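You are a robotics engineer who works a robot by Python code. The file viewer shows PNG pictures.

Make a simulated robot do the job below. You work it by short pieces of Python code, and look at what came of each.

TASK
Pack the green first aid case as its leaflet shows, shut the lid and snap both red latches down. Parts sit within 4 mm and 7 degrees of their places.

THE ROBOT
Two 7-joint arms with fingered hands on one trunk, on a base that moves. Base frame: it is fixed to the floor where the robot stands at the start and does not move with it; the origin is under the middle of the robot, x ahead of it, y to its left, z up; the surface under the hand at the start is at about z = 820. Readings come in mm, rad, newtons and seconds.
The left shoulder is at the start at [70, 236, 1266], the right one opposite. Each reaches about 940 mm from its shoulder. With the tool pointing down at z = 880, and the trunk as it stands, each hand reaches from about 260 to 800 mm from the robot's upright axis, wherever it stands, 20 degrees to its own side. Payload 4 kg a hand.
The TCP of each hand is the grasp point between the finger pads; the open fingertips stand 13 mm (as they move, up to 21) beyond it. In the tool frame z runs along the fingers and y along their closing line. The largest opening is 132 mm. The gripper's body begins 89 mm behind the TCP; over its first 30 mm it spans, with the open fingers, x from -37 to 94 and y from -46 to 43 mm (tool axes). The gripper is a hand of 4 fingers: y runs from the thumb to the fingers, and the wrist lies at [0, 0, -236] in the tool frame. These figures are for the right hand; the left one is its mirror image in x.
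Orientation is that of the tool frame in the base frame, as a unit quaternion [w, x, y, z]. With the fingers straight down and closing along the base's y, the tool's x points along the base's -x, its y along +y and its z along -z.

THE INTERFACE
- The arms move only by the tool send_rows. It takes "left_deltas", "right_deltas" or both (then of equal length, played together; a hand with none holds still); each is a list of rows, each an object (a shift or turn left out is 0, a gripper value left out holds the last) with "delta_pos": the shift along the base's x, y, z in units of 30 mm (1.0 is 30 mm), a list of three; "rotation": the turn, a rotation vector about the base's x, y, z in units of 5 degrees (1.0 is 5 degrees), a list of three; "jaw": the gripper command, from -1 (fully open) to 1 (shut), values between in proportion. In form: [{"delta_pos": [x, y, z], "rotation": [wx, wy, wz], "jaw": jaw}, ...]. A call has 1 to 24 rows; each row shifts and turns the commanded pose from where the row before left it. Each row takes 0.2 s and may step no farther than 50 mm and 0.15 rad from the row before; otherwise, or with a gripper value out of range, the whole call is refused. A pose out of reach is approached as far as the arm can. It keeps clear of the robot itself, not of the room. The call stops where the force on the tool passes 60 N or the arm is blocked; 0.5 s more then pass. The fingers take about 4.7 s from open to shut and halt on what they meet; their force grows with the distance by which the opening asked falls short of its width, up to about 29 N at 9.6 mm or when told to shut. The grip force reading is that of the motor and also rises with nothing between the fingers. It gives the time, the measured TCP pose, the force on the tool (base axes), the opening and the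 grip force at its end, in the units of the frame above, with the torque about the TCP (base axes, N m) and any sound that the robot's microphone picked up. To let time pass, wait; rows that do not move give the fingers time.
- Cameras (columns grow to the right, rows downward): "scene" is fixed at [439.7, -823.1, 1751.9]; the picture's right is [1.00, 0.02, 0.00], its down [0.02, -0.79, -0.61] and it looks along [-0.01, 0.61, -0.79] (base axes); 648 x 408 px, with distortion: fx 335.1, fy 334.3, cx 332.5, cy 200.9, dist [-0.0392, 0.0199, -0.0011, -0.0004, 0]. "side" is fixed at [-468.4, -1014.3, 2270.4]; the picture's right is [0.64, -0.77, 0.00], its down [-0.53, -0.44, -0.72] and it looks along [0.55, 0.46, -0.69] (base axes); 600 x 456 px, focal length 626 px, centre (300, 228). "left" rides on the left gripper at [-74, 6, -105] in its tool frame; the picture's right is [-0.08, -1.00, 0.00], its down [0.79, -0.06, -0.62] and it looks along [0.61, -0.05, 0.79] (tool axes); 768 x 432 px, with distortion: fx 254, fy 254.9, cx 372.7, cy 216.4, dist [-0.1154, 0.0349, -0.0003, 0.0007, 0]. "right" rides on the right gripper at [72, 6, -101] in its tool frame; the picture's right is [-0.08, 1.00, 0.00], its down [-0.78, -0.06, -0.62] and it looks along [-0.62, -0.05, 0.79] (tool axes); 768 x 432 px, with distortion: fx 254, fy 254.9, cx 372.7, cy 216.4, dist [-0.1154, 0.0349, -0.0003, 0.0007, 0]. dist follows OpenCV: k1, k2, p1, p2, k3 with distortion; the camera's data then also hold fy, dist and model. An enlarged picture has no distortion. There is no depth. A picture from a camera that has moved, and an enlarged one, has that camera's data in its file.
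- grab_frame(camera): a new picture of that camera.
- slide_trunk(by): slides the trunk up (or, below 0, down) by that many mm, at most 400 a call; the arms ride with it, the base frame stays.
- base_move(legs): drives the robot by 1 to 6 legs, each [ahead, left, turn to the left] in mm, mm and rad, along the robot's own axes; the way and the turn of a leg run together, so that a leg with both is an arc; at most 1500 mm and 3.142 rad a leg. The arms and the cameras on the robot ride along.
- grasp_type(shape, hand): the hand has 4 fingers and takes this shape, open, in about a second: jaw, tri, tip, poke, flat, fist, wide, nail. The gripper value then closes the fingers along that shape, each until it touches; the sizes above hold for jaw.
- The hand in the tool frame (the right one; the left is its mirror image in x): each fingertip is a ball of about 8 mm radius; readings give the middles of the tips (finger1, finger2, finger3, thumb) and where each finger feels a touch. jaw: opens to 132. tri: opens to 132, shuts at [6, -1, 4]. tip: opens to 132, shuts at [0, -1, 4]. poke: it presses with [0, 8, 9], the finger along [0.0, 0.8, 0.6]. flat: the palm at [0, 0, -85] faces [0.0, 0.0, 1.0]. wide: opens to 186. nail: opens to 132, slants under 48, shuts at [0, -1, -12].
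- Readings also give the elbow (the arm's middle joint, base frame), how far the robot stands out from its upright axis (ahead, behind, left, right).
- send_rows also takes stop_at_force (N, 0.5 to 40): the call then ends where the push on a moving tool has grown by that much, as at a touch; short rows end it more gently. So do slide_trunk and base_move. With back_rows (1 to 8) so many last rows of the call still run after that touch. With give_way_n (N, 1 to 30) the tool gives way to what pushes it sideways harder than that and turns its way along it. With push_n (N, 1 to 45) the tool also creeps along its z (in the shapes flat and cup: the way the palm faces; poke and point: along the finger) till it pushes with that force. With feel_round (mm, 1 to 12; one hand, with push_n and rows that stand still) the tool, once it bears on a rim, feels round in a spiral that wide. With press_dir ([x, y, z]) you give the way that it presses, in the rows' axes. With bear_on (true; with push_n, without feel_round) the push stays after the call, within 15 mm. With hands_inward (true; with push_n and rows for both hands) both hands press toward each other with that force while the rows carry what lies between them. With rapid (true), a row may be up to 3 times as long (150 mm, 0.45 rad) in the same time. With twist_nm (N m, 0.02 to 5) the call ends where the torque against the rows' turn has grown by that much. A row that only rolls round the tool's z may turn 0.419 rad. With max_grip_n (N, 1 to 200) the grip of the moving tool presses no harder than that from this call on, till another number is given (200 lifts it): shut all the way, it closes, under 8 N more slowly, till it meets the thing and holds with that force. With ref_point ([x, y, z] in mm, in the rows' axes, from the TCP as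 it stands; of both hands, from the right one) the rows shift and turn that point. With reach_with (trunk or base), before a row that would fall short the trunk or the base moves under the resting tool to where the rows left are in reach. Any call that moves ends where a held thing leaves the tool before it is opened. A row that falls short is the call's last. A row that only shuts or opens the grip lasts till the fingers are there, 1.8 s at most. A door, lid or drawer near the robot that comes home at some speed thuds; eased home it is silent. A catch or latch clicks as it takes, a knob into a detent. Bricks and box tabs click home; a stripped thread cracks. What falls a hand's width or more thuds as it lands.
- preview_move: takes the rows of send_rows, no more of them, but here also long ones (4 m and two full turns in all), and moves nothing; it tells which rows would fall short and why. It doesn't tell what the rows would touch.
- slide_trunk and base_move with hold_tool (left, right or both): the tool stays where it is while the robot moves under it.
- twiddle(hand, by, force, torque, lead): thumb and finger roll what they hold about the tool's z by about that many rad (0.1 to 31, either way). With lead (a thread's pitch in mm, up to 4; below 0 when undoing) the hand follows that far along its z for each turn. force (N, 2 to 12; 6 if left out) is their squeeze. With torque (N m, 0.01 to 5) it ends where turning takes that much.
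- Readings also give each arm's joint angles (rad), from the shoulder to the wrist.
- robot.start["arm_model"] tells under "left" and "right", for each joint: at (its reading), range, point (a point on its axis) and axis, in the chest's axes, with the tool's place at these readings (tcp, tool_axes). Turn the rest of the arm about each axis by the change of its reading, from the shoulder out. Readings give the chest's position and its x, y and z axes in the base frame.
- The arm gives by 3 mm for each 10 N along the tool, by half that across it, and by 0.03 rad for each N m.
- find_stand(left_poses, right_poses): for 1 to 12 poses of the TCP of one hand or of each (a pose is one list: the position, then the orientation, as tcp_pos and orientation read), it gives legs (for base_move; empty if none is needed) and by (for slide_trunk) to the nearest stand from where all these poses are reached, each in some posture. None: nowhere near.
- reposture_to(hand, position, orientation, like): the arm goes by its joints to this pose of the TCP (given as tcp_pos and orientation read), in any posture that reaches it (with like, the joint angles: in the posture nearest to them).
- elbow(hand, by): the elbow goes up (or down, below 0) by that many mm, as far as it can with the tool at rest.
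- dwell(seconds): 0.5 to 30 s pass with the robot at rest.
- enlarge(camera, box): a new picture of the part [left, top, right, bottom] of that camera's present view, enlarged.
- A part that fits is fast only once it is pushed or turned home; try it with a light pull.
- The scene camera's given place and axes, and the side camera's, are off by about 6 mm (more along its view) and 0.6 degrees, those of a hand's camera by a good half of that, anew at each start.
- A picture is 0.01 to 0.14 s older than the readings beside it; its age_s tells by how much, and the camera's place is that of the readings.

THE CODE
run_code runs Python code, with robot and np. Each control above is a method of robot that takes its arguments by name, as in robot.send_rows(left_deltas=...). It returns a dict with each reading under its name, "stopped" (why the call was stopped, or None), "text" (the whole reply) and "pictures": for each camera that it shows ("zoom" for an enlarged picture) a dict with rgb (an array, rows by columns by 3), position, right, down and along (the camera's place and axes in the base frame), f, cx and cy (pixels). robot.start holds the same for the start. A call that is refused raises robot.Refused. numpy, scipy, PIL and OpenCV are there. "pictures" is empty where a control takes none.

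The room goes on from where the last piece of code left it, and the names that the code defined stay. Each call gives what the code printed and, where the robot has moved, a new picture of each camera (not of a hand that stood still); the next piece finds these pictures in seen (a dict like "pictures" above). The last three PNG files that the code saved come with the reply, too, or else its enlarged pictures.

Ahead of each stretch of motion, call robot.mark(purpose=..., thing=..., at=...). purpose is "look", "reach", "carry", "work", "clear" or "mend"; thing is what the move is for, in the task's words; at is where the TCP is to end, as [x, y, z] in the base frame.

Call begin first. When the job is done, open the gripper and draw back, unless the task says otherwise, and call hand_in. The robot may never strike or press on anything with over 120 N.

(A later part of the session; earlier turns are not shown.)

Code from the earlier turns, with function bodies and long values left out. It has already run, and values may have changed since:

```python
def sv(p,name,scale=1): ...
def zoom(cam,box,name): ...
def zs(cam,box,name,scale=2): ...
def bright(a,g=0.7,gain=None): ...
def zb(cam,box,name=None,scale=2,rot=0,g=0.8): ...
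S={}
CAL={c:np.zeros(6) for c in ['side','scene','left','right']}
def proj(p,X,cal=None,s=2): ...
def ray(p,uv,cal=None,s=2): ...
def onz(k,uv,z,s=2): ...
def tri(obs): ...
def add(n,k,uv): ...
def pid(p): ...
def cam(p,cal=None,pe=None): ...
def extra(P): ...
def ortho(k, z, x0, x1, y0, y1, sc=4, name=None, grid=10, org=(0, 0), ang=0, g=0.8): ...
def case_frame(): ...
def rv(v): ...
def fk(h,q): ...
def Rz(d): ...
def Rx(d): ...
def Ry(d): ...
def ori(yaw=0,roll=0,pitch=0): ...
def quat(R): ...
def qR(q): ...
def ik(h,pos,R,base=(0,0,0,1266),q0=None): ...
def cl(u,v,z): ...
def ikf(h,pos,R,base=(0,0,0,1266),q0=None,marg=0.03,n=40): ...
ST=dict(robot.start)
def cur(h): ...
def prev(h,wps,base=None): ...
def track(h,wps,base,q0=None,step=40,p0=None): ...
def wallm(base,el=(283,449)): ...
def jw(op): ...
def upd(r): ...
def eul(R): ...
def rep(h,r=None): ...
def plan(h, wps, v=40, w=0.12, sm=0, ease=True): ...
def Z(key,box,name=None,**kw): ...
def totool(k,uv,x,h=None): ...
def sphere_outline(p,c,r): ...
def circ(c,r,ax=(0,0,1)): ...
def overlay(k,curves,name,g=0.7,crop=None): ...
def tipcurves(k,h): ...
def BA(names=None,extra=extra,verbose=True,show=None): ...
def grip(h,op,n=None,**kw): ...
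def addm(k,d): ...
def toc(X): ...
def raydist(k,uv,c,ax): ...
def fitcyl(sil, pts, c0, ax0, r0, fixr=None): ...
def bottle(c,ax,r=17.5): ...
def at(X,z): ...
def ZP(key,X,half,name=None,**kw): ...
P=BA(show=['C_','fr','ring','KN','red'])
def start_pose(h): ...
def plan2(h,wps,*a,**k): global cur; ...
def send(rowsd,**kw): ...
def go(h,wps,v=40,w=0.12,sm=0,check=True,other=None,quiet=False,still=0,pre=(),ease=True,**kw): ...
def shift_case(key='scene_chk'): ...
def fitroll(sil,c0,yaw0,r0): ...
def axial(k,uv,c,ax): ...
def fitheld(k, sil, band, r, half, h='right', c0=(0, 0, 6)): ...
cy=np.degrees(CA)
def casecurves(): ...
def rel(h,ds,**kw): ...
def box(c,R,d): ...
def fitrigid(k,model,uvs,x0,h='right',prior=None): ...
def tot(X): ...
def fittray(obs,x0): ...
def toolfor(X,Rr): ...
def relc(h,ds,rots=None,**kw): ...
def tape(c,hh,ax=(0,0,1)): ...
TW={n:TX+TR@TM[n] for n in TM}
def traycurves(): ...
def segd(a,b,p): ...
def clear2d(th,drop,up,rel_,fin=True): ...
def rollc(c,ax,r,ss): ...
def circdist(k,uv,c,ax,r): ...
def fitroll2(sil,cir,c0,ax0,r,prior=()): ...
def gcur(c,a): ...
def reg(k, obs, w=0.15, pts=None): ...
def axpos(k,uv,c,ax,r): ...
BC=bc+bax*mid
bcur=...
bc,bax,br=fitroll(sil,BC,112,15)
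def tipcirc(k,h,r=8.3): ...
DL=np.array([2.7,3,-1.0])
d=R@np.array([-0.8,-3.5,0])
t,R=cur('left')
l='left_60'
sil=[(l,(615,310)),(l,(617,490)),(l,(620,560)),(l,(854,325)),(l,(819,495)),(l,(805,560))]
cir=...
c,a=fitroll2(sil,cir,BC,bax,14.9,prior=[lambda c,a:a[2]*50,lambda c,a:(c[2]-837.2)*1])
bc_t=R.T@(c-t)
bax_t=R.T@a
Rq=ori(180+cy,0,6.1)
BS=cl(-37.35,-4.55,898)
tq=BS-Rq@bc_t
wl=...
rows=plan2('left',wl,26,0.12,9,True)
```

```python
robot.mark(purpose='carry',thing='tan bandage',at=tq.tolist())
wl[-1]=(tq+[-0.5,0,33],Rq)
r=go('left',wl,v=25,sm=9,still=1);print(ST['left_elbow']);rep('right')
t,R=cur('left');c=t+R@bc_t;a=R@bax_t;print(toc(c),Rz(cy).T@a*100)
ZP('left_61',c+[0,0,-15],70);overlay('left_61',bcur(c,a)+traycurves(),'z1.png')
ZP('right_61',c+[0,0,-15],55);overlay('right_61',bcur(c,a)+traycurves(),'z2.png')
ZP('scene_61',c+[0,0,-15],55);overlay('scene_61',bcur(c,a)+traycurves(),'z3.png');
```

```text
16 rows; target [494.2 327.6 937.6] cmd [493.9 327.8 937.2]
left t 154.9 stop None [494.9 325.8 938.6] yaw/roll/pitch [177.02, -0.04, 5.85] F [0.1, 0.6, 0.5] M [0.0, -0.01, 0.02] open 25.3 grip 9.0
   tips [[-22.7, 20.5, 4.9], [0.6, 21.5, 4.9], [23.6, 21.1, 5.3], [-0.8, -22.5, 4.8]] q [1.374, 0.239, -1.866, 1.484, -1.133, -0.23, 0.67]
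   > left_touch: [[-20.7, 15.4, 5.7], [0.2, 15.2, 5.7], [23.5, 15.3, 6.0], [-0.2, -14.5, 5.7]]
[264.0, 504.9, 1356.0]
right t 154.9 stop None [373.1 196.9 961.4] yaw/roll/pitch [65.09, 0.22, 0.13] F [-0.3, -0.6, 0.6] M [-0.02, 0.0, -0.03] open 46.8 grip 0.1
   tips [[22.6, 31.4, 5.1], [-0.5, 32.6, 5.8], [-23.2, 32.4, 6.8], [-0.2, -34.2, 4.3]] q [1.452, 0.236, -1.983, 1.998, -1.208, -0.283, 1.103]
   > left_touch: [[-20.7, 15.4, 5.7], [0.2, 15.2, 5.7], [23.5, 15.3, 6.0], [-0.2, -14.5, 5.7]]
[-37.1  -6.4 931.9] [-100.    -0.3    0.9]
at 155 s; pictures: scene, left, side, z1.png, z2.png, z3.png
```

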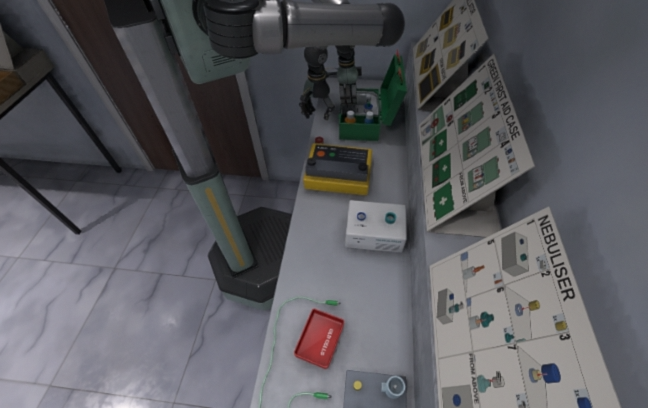

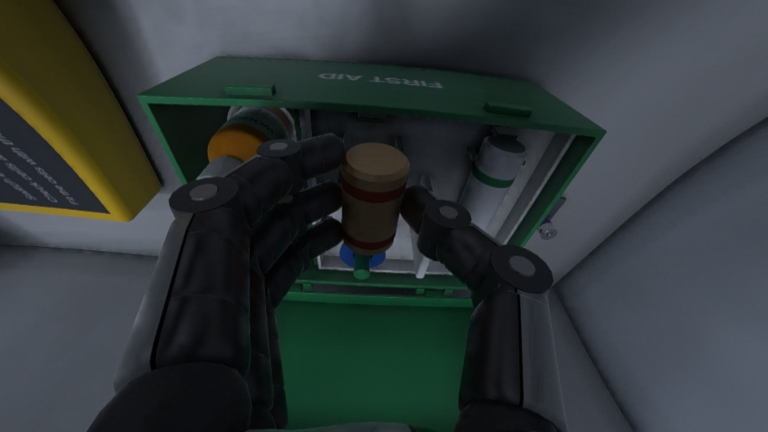

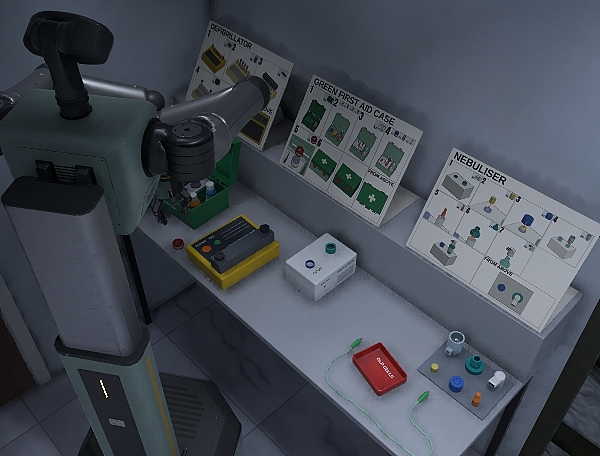

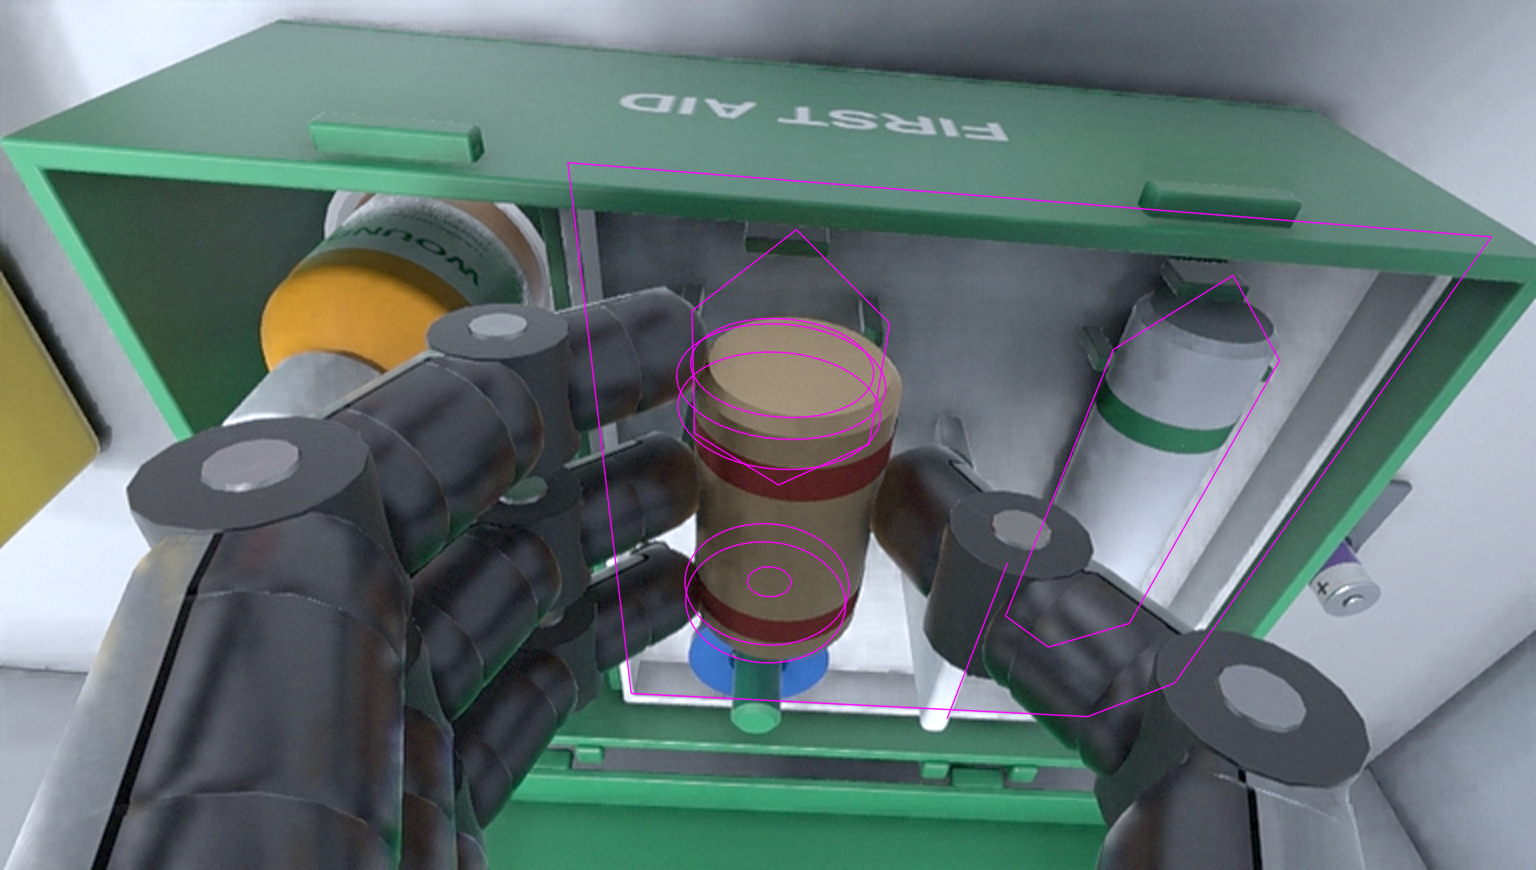

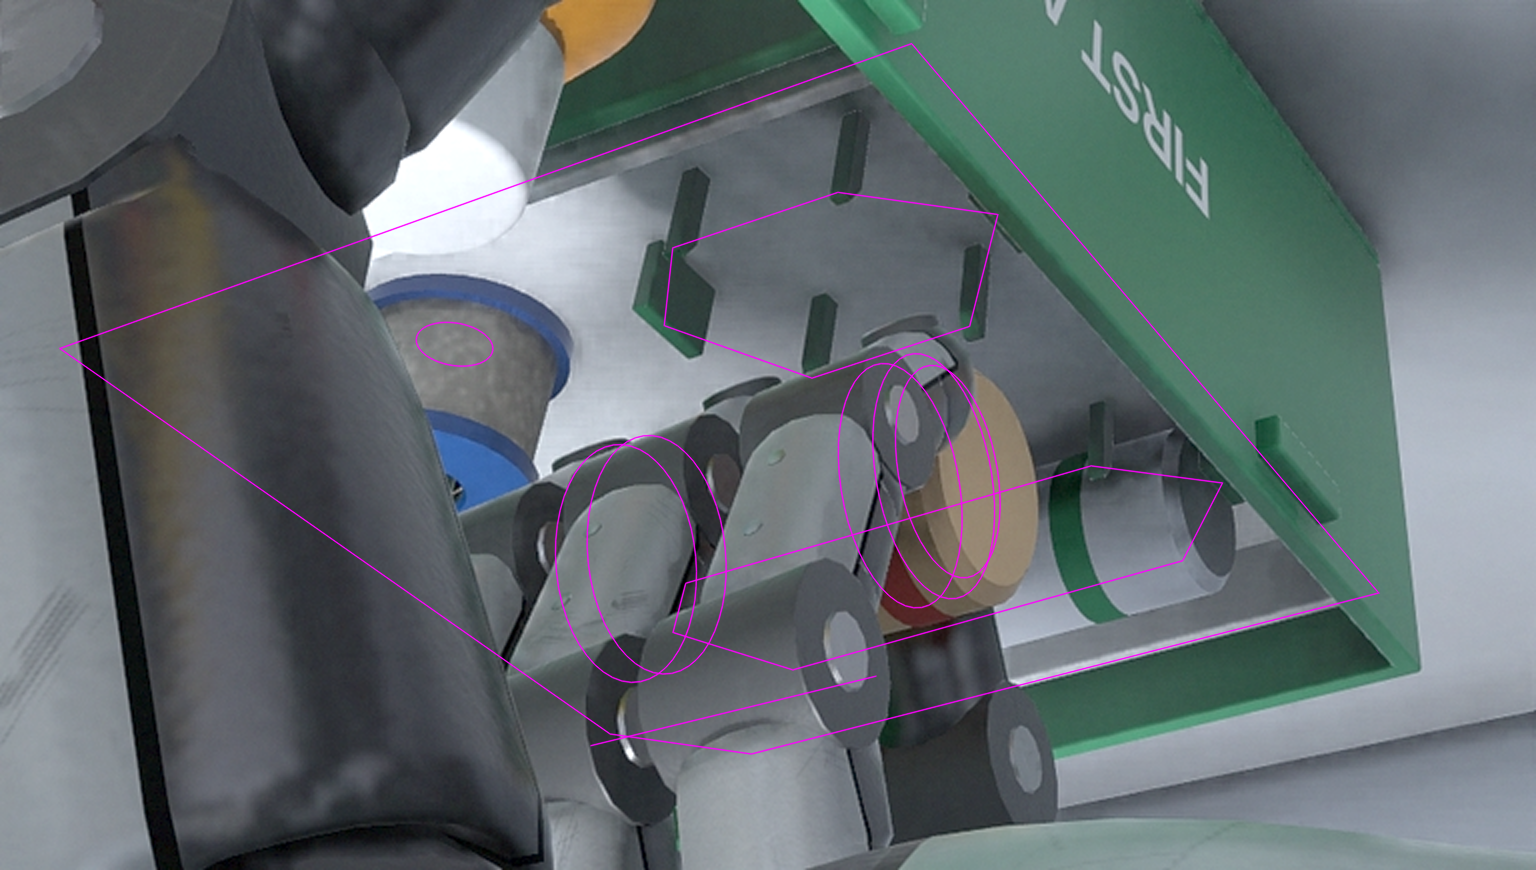

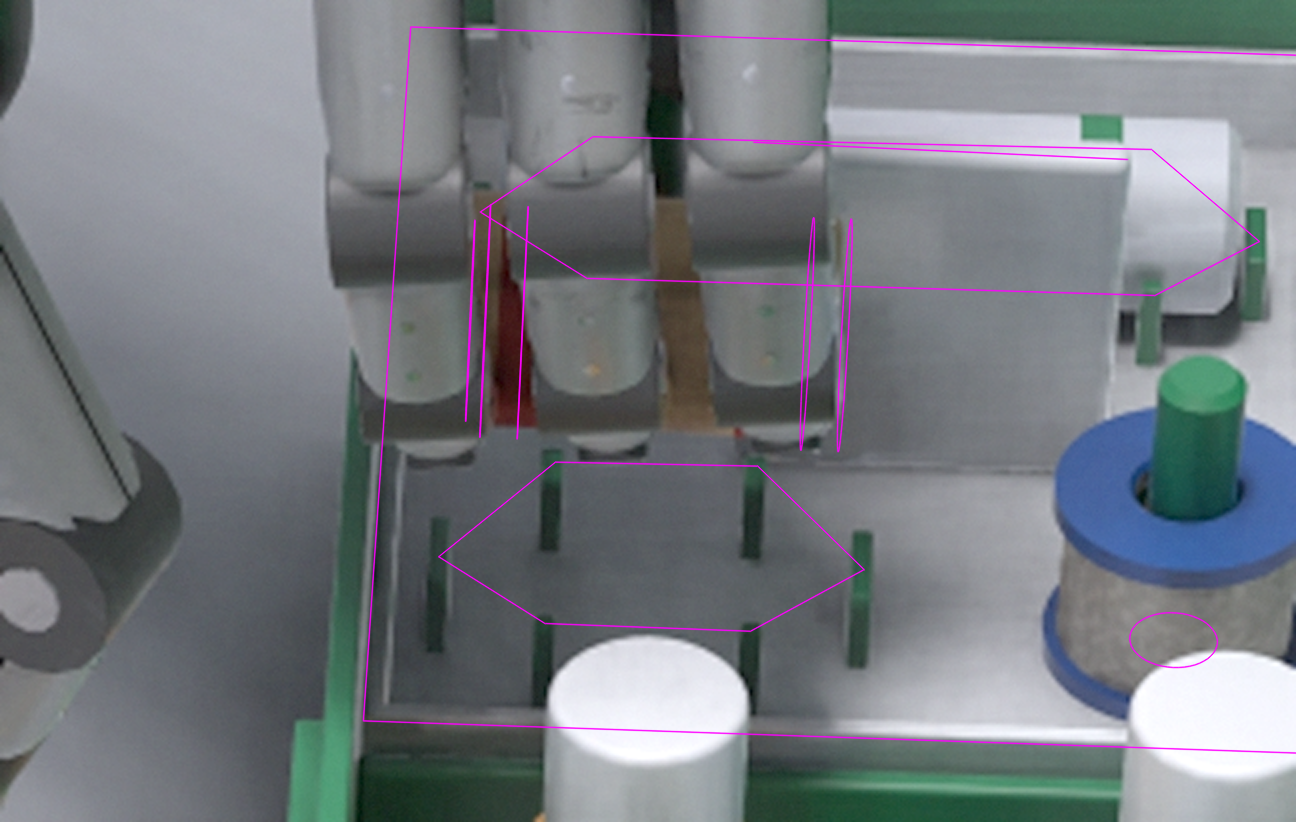

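```python
PT=dict(TW);PT.update({k:P[k] for k in P if k.startswith('C_')})
l,k,s='left_61','right_61','scene_61'
reg(l,dict(B_sF=(788,246),G_sF=(1209,286),T_peg=(756,716),fin_B=(933,724),G_FR=(1102,362),C_FR=(2,143)),pts=PT)
reg(k,dict(B_FR=(842,198),B_FL=(973,334),B_sB=(668,331),G_FR=(1100,472),C_FL=(1420,669)),pts=PT)
reg(s,dict(B_sF=(438,546),B_sB=(861,560),B_FL=(552,456),B_BL=(755,461),B_FR=(543,621),B_BR=(750,628),G_sB=(1256,234),T_peg=(1203,384)),pts=PT)
sil=[(l,(697,530)),(l,(902,385)),(l,(871,530)),(l,(858,600)),(s,(675,197)),(s,(690,432))]
cir=[(l,(790,318),26,12.9),(l,(890,375),26,12.9),(l,(800,417),26,12.9),(l,(800,438),24,14.9),(l,(800,468),19,15),(l,(797,501),13.15,15),(l,(780,621),-13.15,15),(l,(778,642),-19,15)]
cir+=[(k,uv,26,12.9) for uv in [(1037,510),(1020,420),(1008,587),(975,565),(950,510)]]+[(k,(980,606),24,14.9),(k,(915,575),19,15)]
c2,a2=fitroll2(sil,cir,c,a,14.9)
print(toc(c2),Rz(cy).T@a2*100,R.T@(c2-t))
overlay(l,bcur(c2,a2)+traycurves(),'z1.png');overlay(k,bcur(c2,a2)+traycurves(),'z2.png');overlay(s,bcur(c2,a2)+rollc(c2,a2,15,[-13.15])+traycurves(),'z3.png');
```

```text
left_61 shift [-2.7  2.3  0. ] res [-0.9, -0.2, 1.0, 0.6, -0.2, -0.1, 0.5, 0.3, -0.9, -0.1, 0.5, -0.5]
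right_61 shift [-0.5 -2.   0.5] res [0.2, 0.0, 0.1, -0.5, 0.4, -0.1, -0.9, -0.4, 0.2, 1.0]
scene_61 shift [ 0.3  0.2 -1.1] res [-0.1, 0.7, 0.2, 0.5, 0.2, 0.0, 0.2, -0.1, 0.0, -0.5, -0.1, -0.4, 0.3, 0.2, -0.7, -0.5]
[-0.1, -0.2, -0.1, 0.3, -0.3, 0.4, -0.1, -0.1, 0.1, 0.0, -0.0, 0.1, 0.3, 0.2, -0.1, 0.2, 0.2, -0.1, -0.2, 0.3, -0.5]
[-39.6  -2.  930.6] [-100.     1.1    1.6] [ 2.1 -0.4  8.2]
at 155 s; pictures: z1.png, z2.png, z3.png
```

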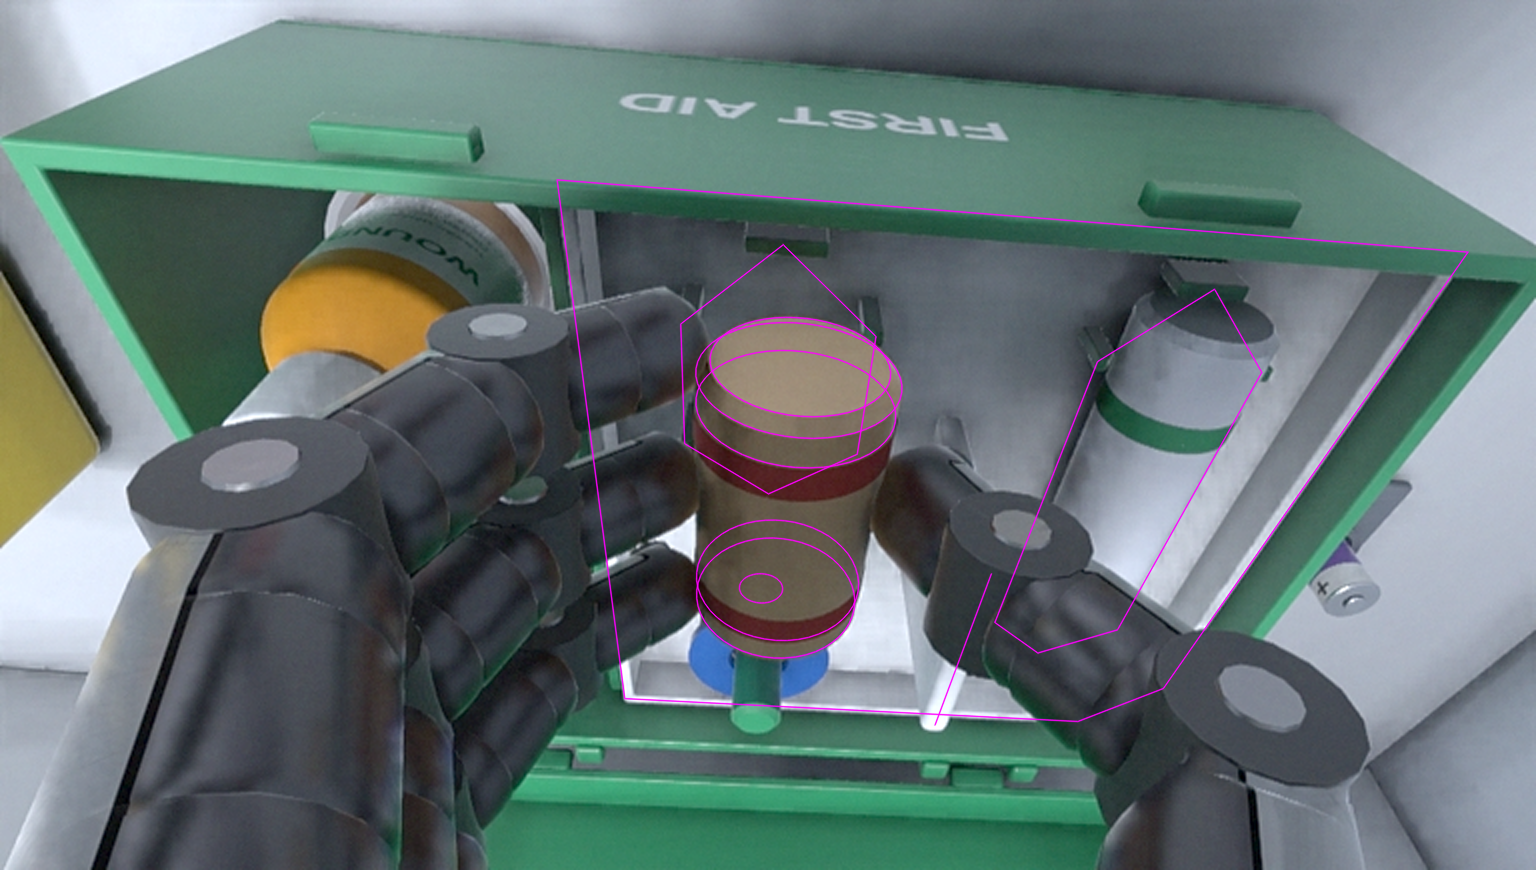

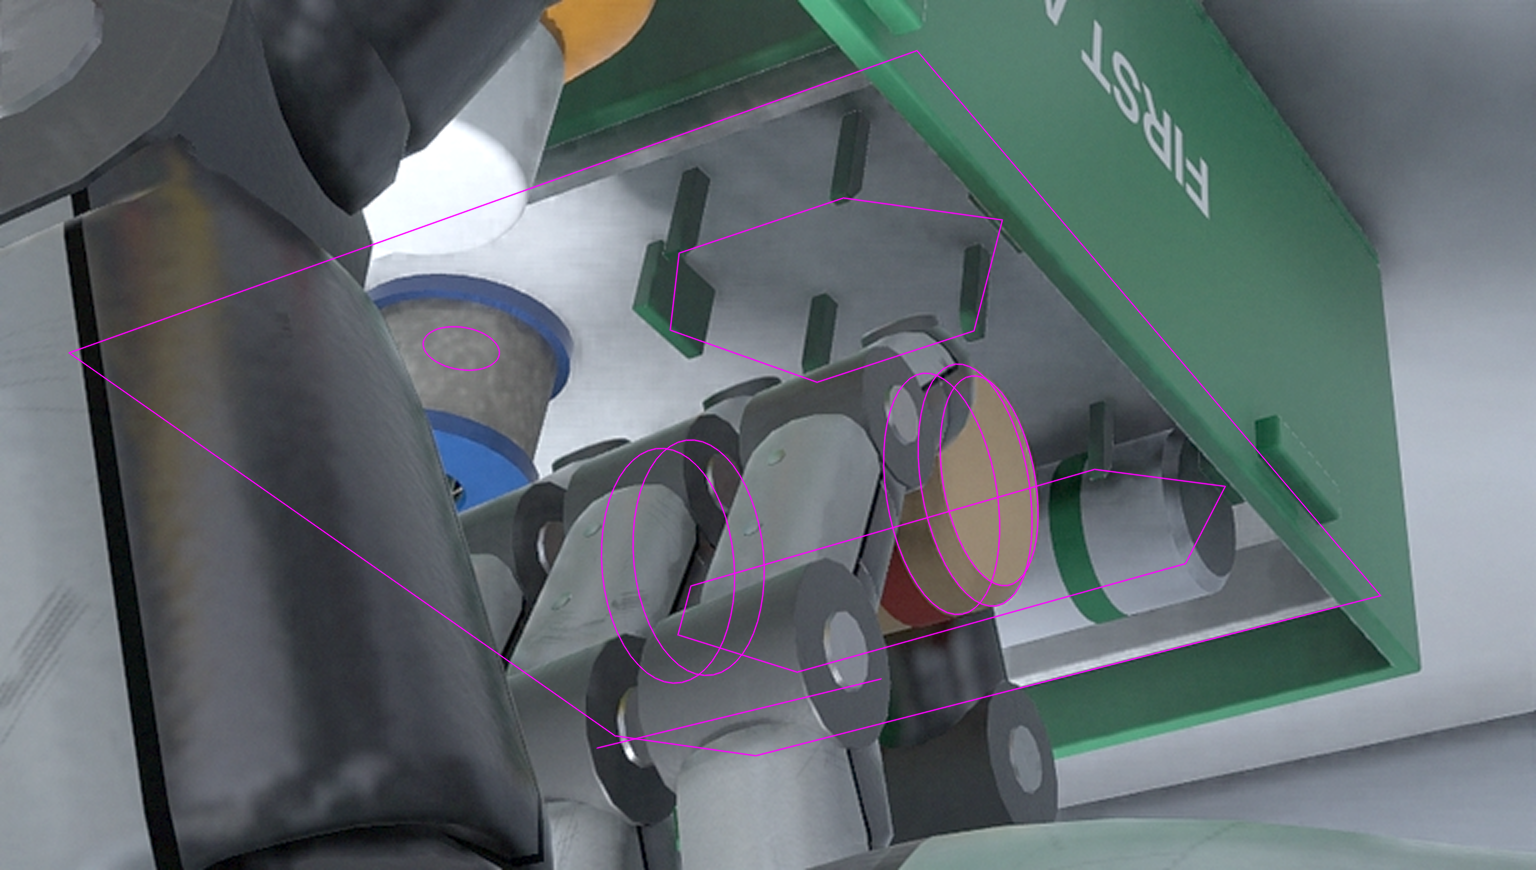

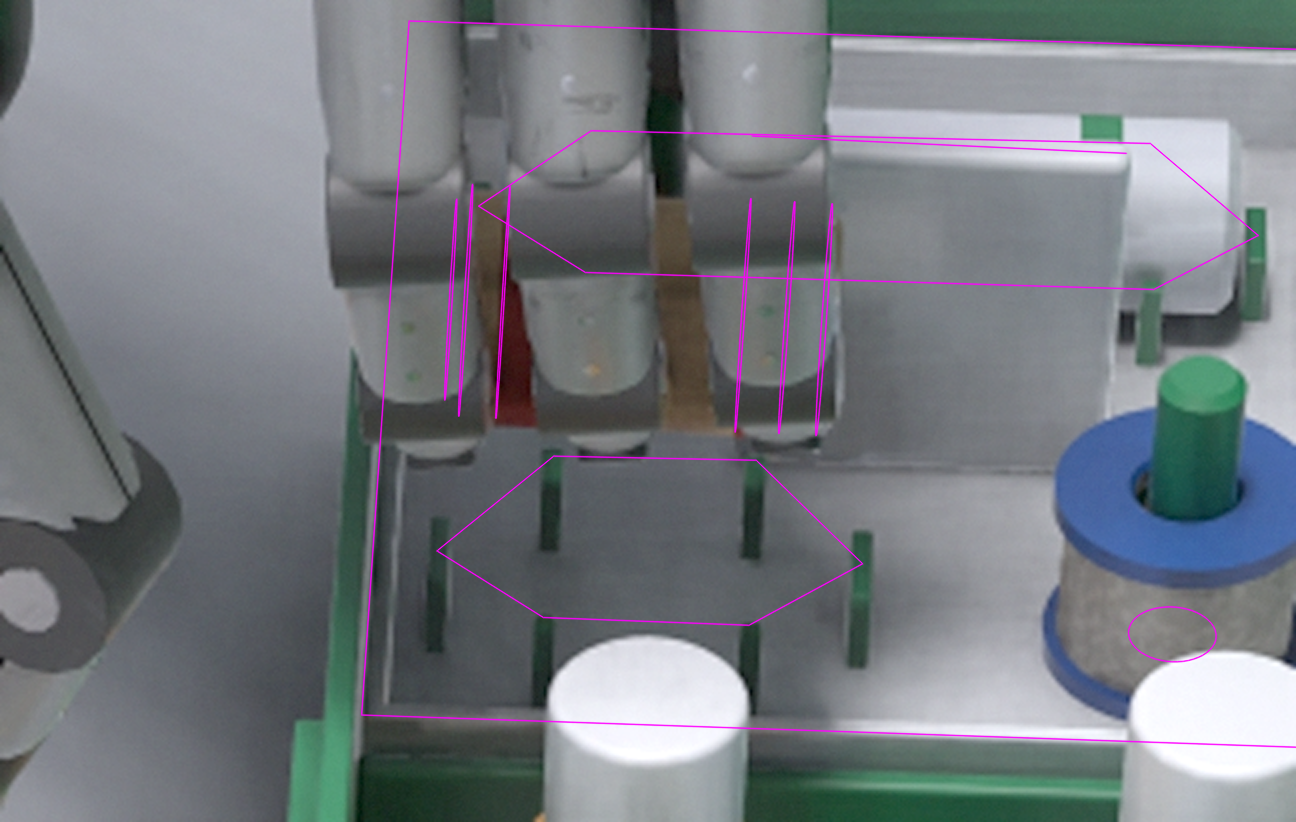

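```python
bc_t=R.T@(c2-t);bax_t=R.T@a2
r=relc('left',[(1.1,-1.2,-6),(1.1,-1.1,-9),(0,0,-5.5),(0,0,0)],rots={0:(0,0,0.4)})
t,R=cur('left');c=t+R@bc_t;a=R@bax_t;print(toc(c),Rz(cy).T@a*100)
cexp=c2+Rz(cy)@np.array([2.2,-2.3,-20.5])
ZP('left_62',c+[0,0,-5],60);overlay('left_62',bcur(cexp,a)+traycurves(),'z1.png')
ZP('right_62',c+[0,0,-5],55);S['right_62']['position']=np.array(S['right_62']['position'])+[-0.5,-2,0.5];overlay('right_62',bcur(cexp,a)+traycurves(),'z2.png')
ZP('scene_62',c+[0,0,-5],55);S['scene_62']['position']=np.array(S['scene_62']['position'])+[0.3,0.2,-1.1];overlay('scene_62',bcur(cexp,a)+traycurves(),'z3.png');
```

```text
left t 155.9 stop None [498.1 324.  917.3] yaw/roll/pitch [177.47, -0.01, 5.74] F [0.0, 0.4, -0.1] M [-0.04, -0.02, 0.01] open 25.3 grip 9.1
   tips [[-22.7, 20.5, 4.9], [0.6, 21.5, 4.9], [23.6, 21.1, 5.3], [-0.8, -22.5, 4.8]] q [1.337, 0.215, -1.88, 1.424, -1.1, -0.241, 0.644]
   > left_touch: [[-21.0, 14.9, 5.9], [-0.5, 14.8, 6.0], [22.7, 14.8, 6.6], [0.6, -15.4, 6.0]]
[-36.3  -3.6 909.3] [-100.     0.3    1.8]
at 156 s; pictures: scene, left, side, z1.png, z2.png, z3.png
```

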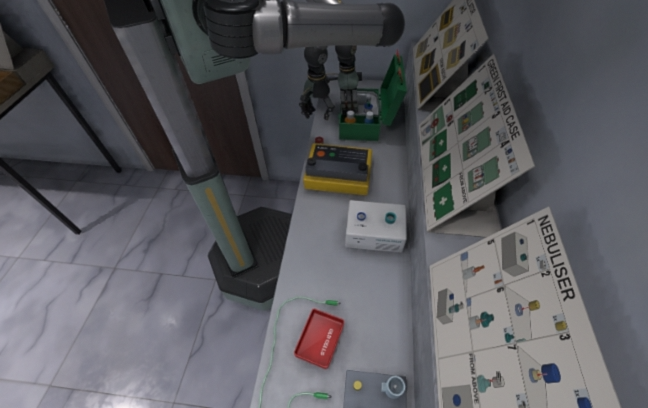

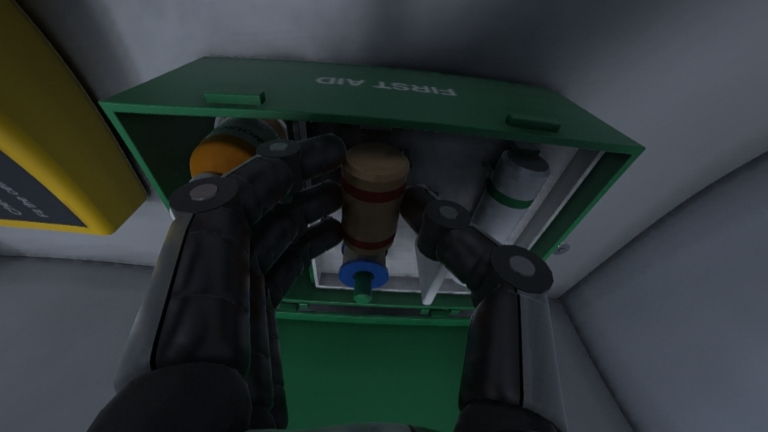

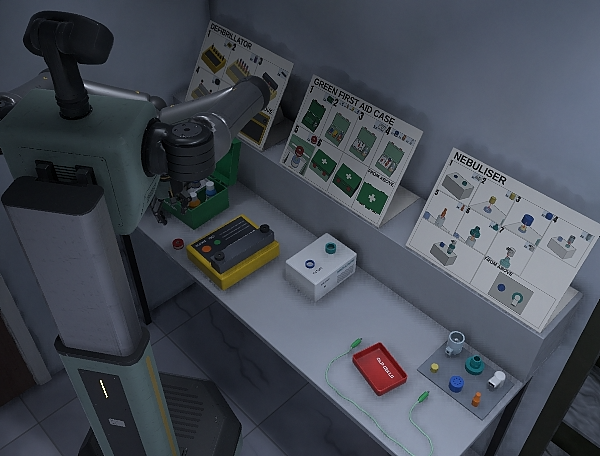

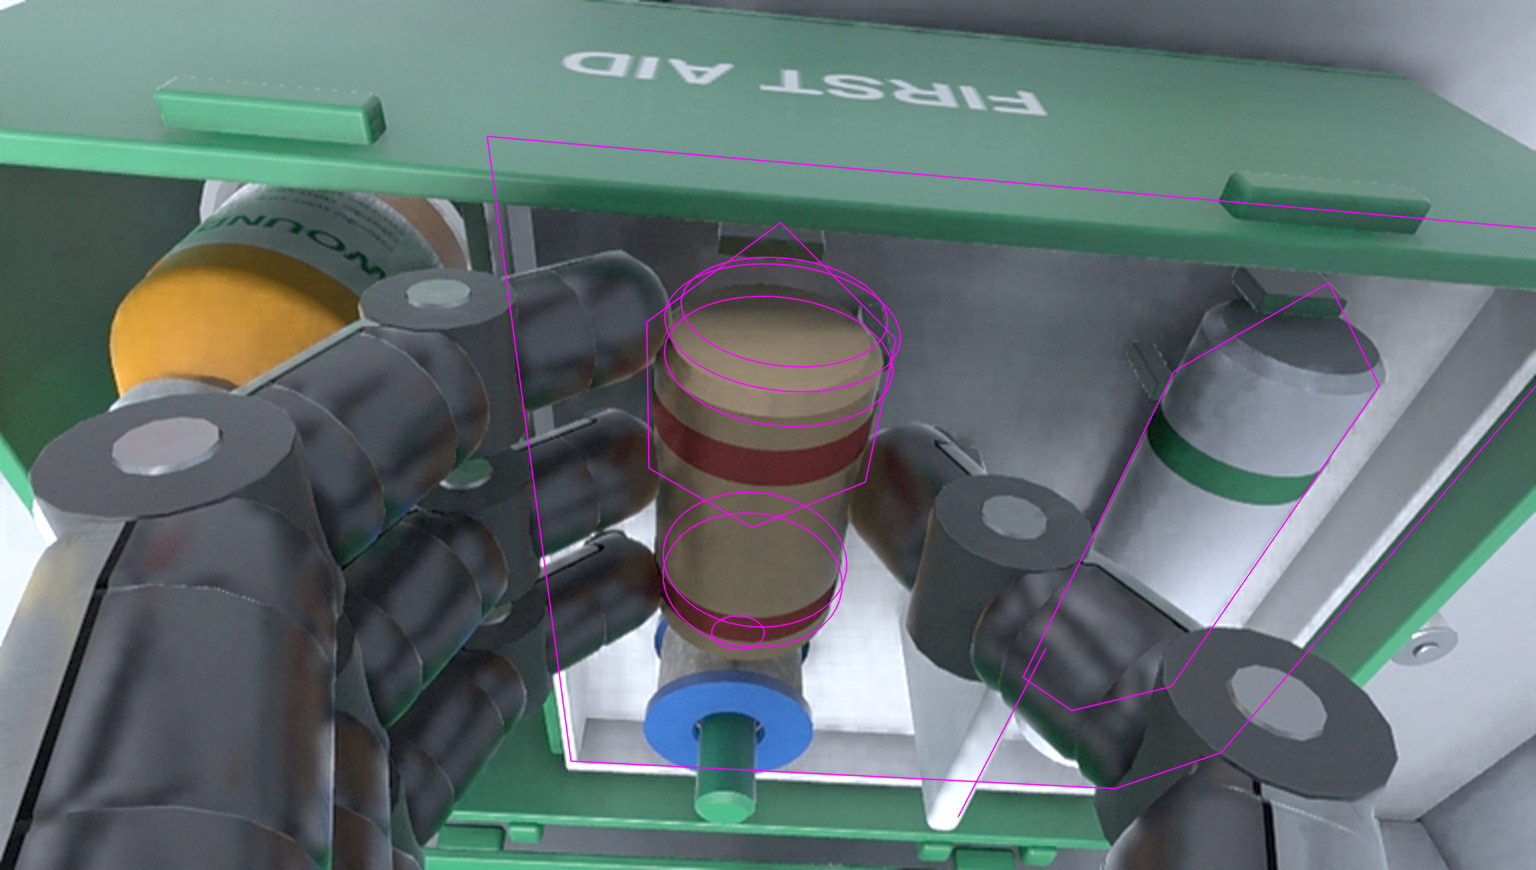

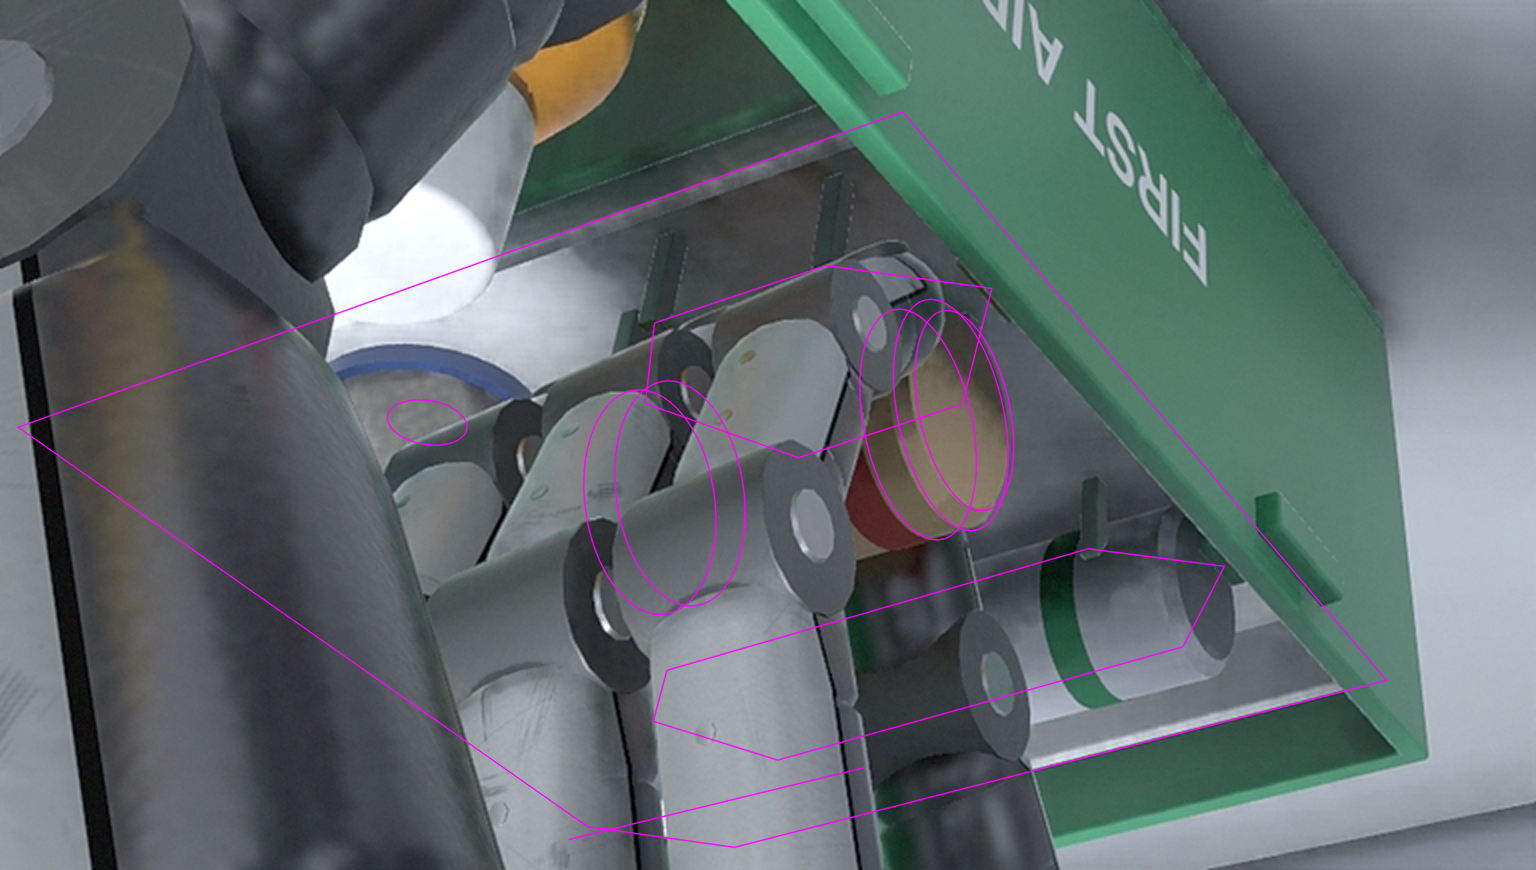

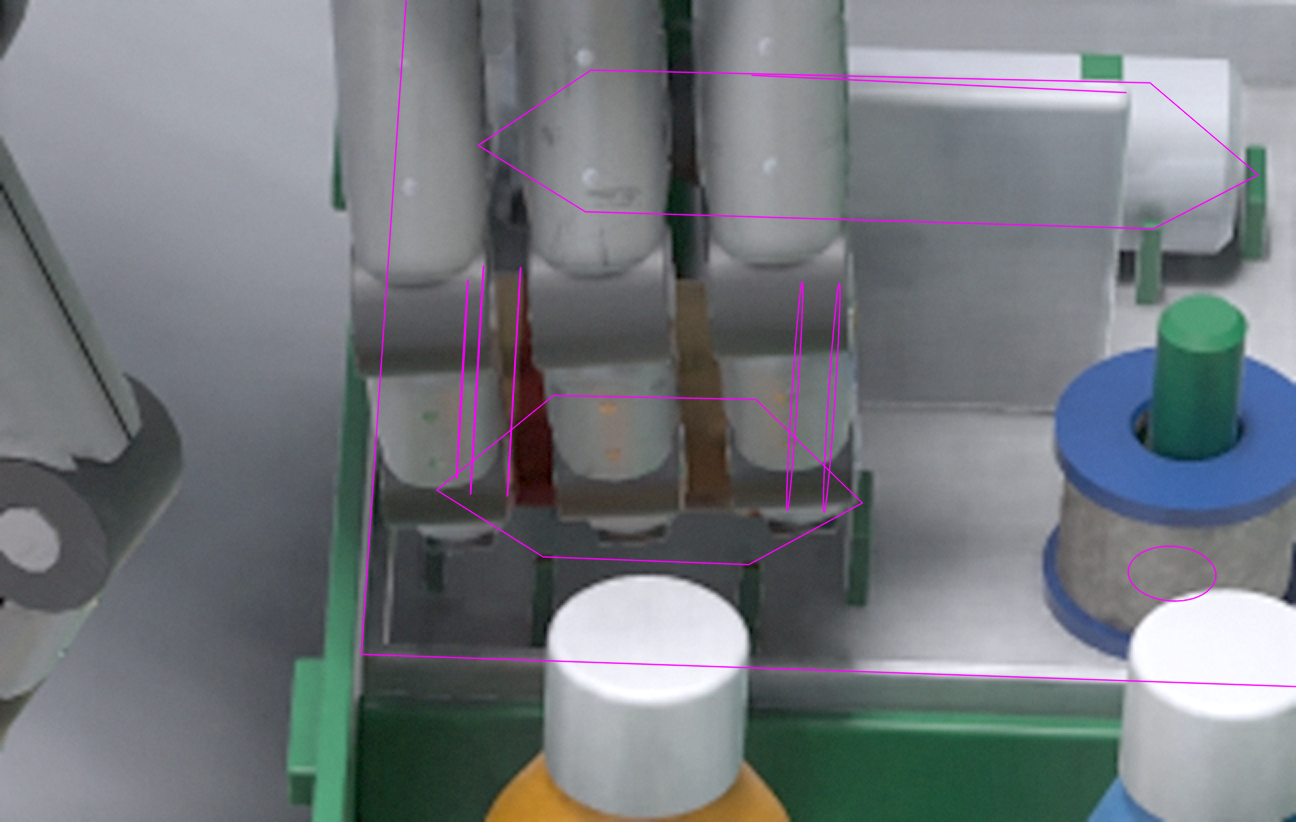

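```python
r=relc('left',[(-0.6,0,-2.5),(0,0,-3.3),(0,0,-3.3),(0,0,-2.4),(0,0,0)],stop_at_force=2.5)
t,R=cur('left');c=t+R@bc_t;a=R@bax_t;print(toc(c),Rz(cy).T@a*100)
ua=-Rz(cy)[:,0]
ZP('left_63',c,60,'z1.png')
ZP('right_63',c,55);S['right_63']['position']=np.array(S['right_63']['position'])+[-0.5,-2,0.5];overlay('right_63',bcur(BS,ua)+traycurves(),'z2.png')
ZP('scene_63',c,55);S['scene_63']['position']=np.array(S['scene_63']['position'])+[0.3,0.2,-1.1];overlay('scene_63',bcur(BS,ua)+traycurves(),'z3.png');
```

```text
left t 157.8 stop None [495.7 323.8 907.3] yaw/roll/pitch [177.36, -0.02, 5.74] F [0.8, -0.1, -1.1] M [-0.02, 0.0, 0.03] open 25.9 grip 9.3
   tips [[-22.7, 20.5, 4.9], [0.6, 21.5, 4.9], [23.6, 21.1, 5.3], [-0.8, -22.5, 4.8]] q [1.319, 0.211, -1.888, 1.407, -1.08, -0.248, 0.628]
   > left_touch: [[-20.9, 14.8, 6.1], [0.4, 16.0, 5.0], [22.0, 16.0, 6.8], [0.0, -15.4, 6.4]]
[-38.7  -4.  899.3] [-100.     0.5    1.8]
at 158 s; pictures: scene, left, side, z1.png, z2.png, z3.png
```

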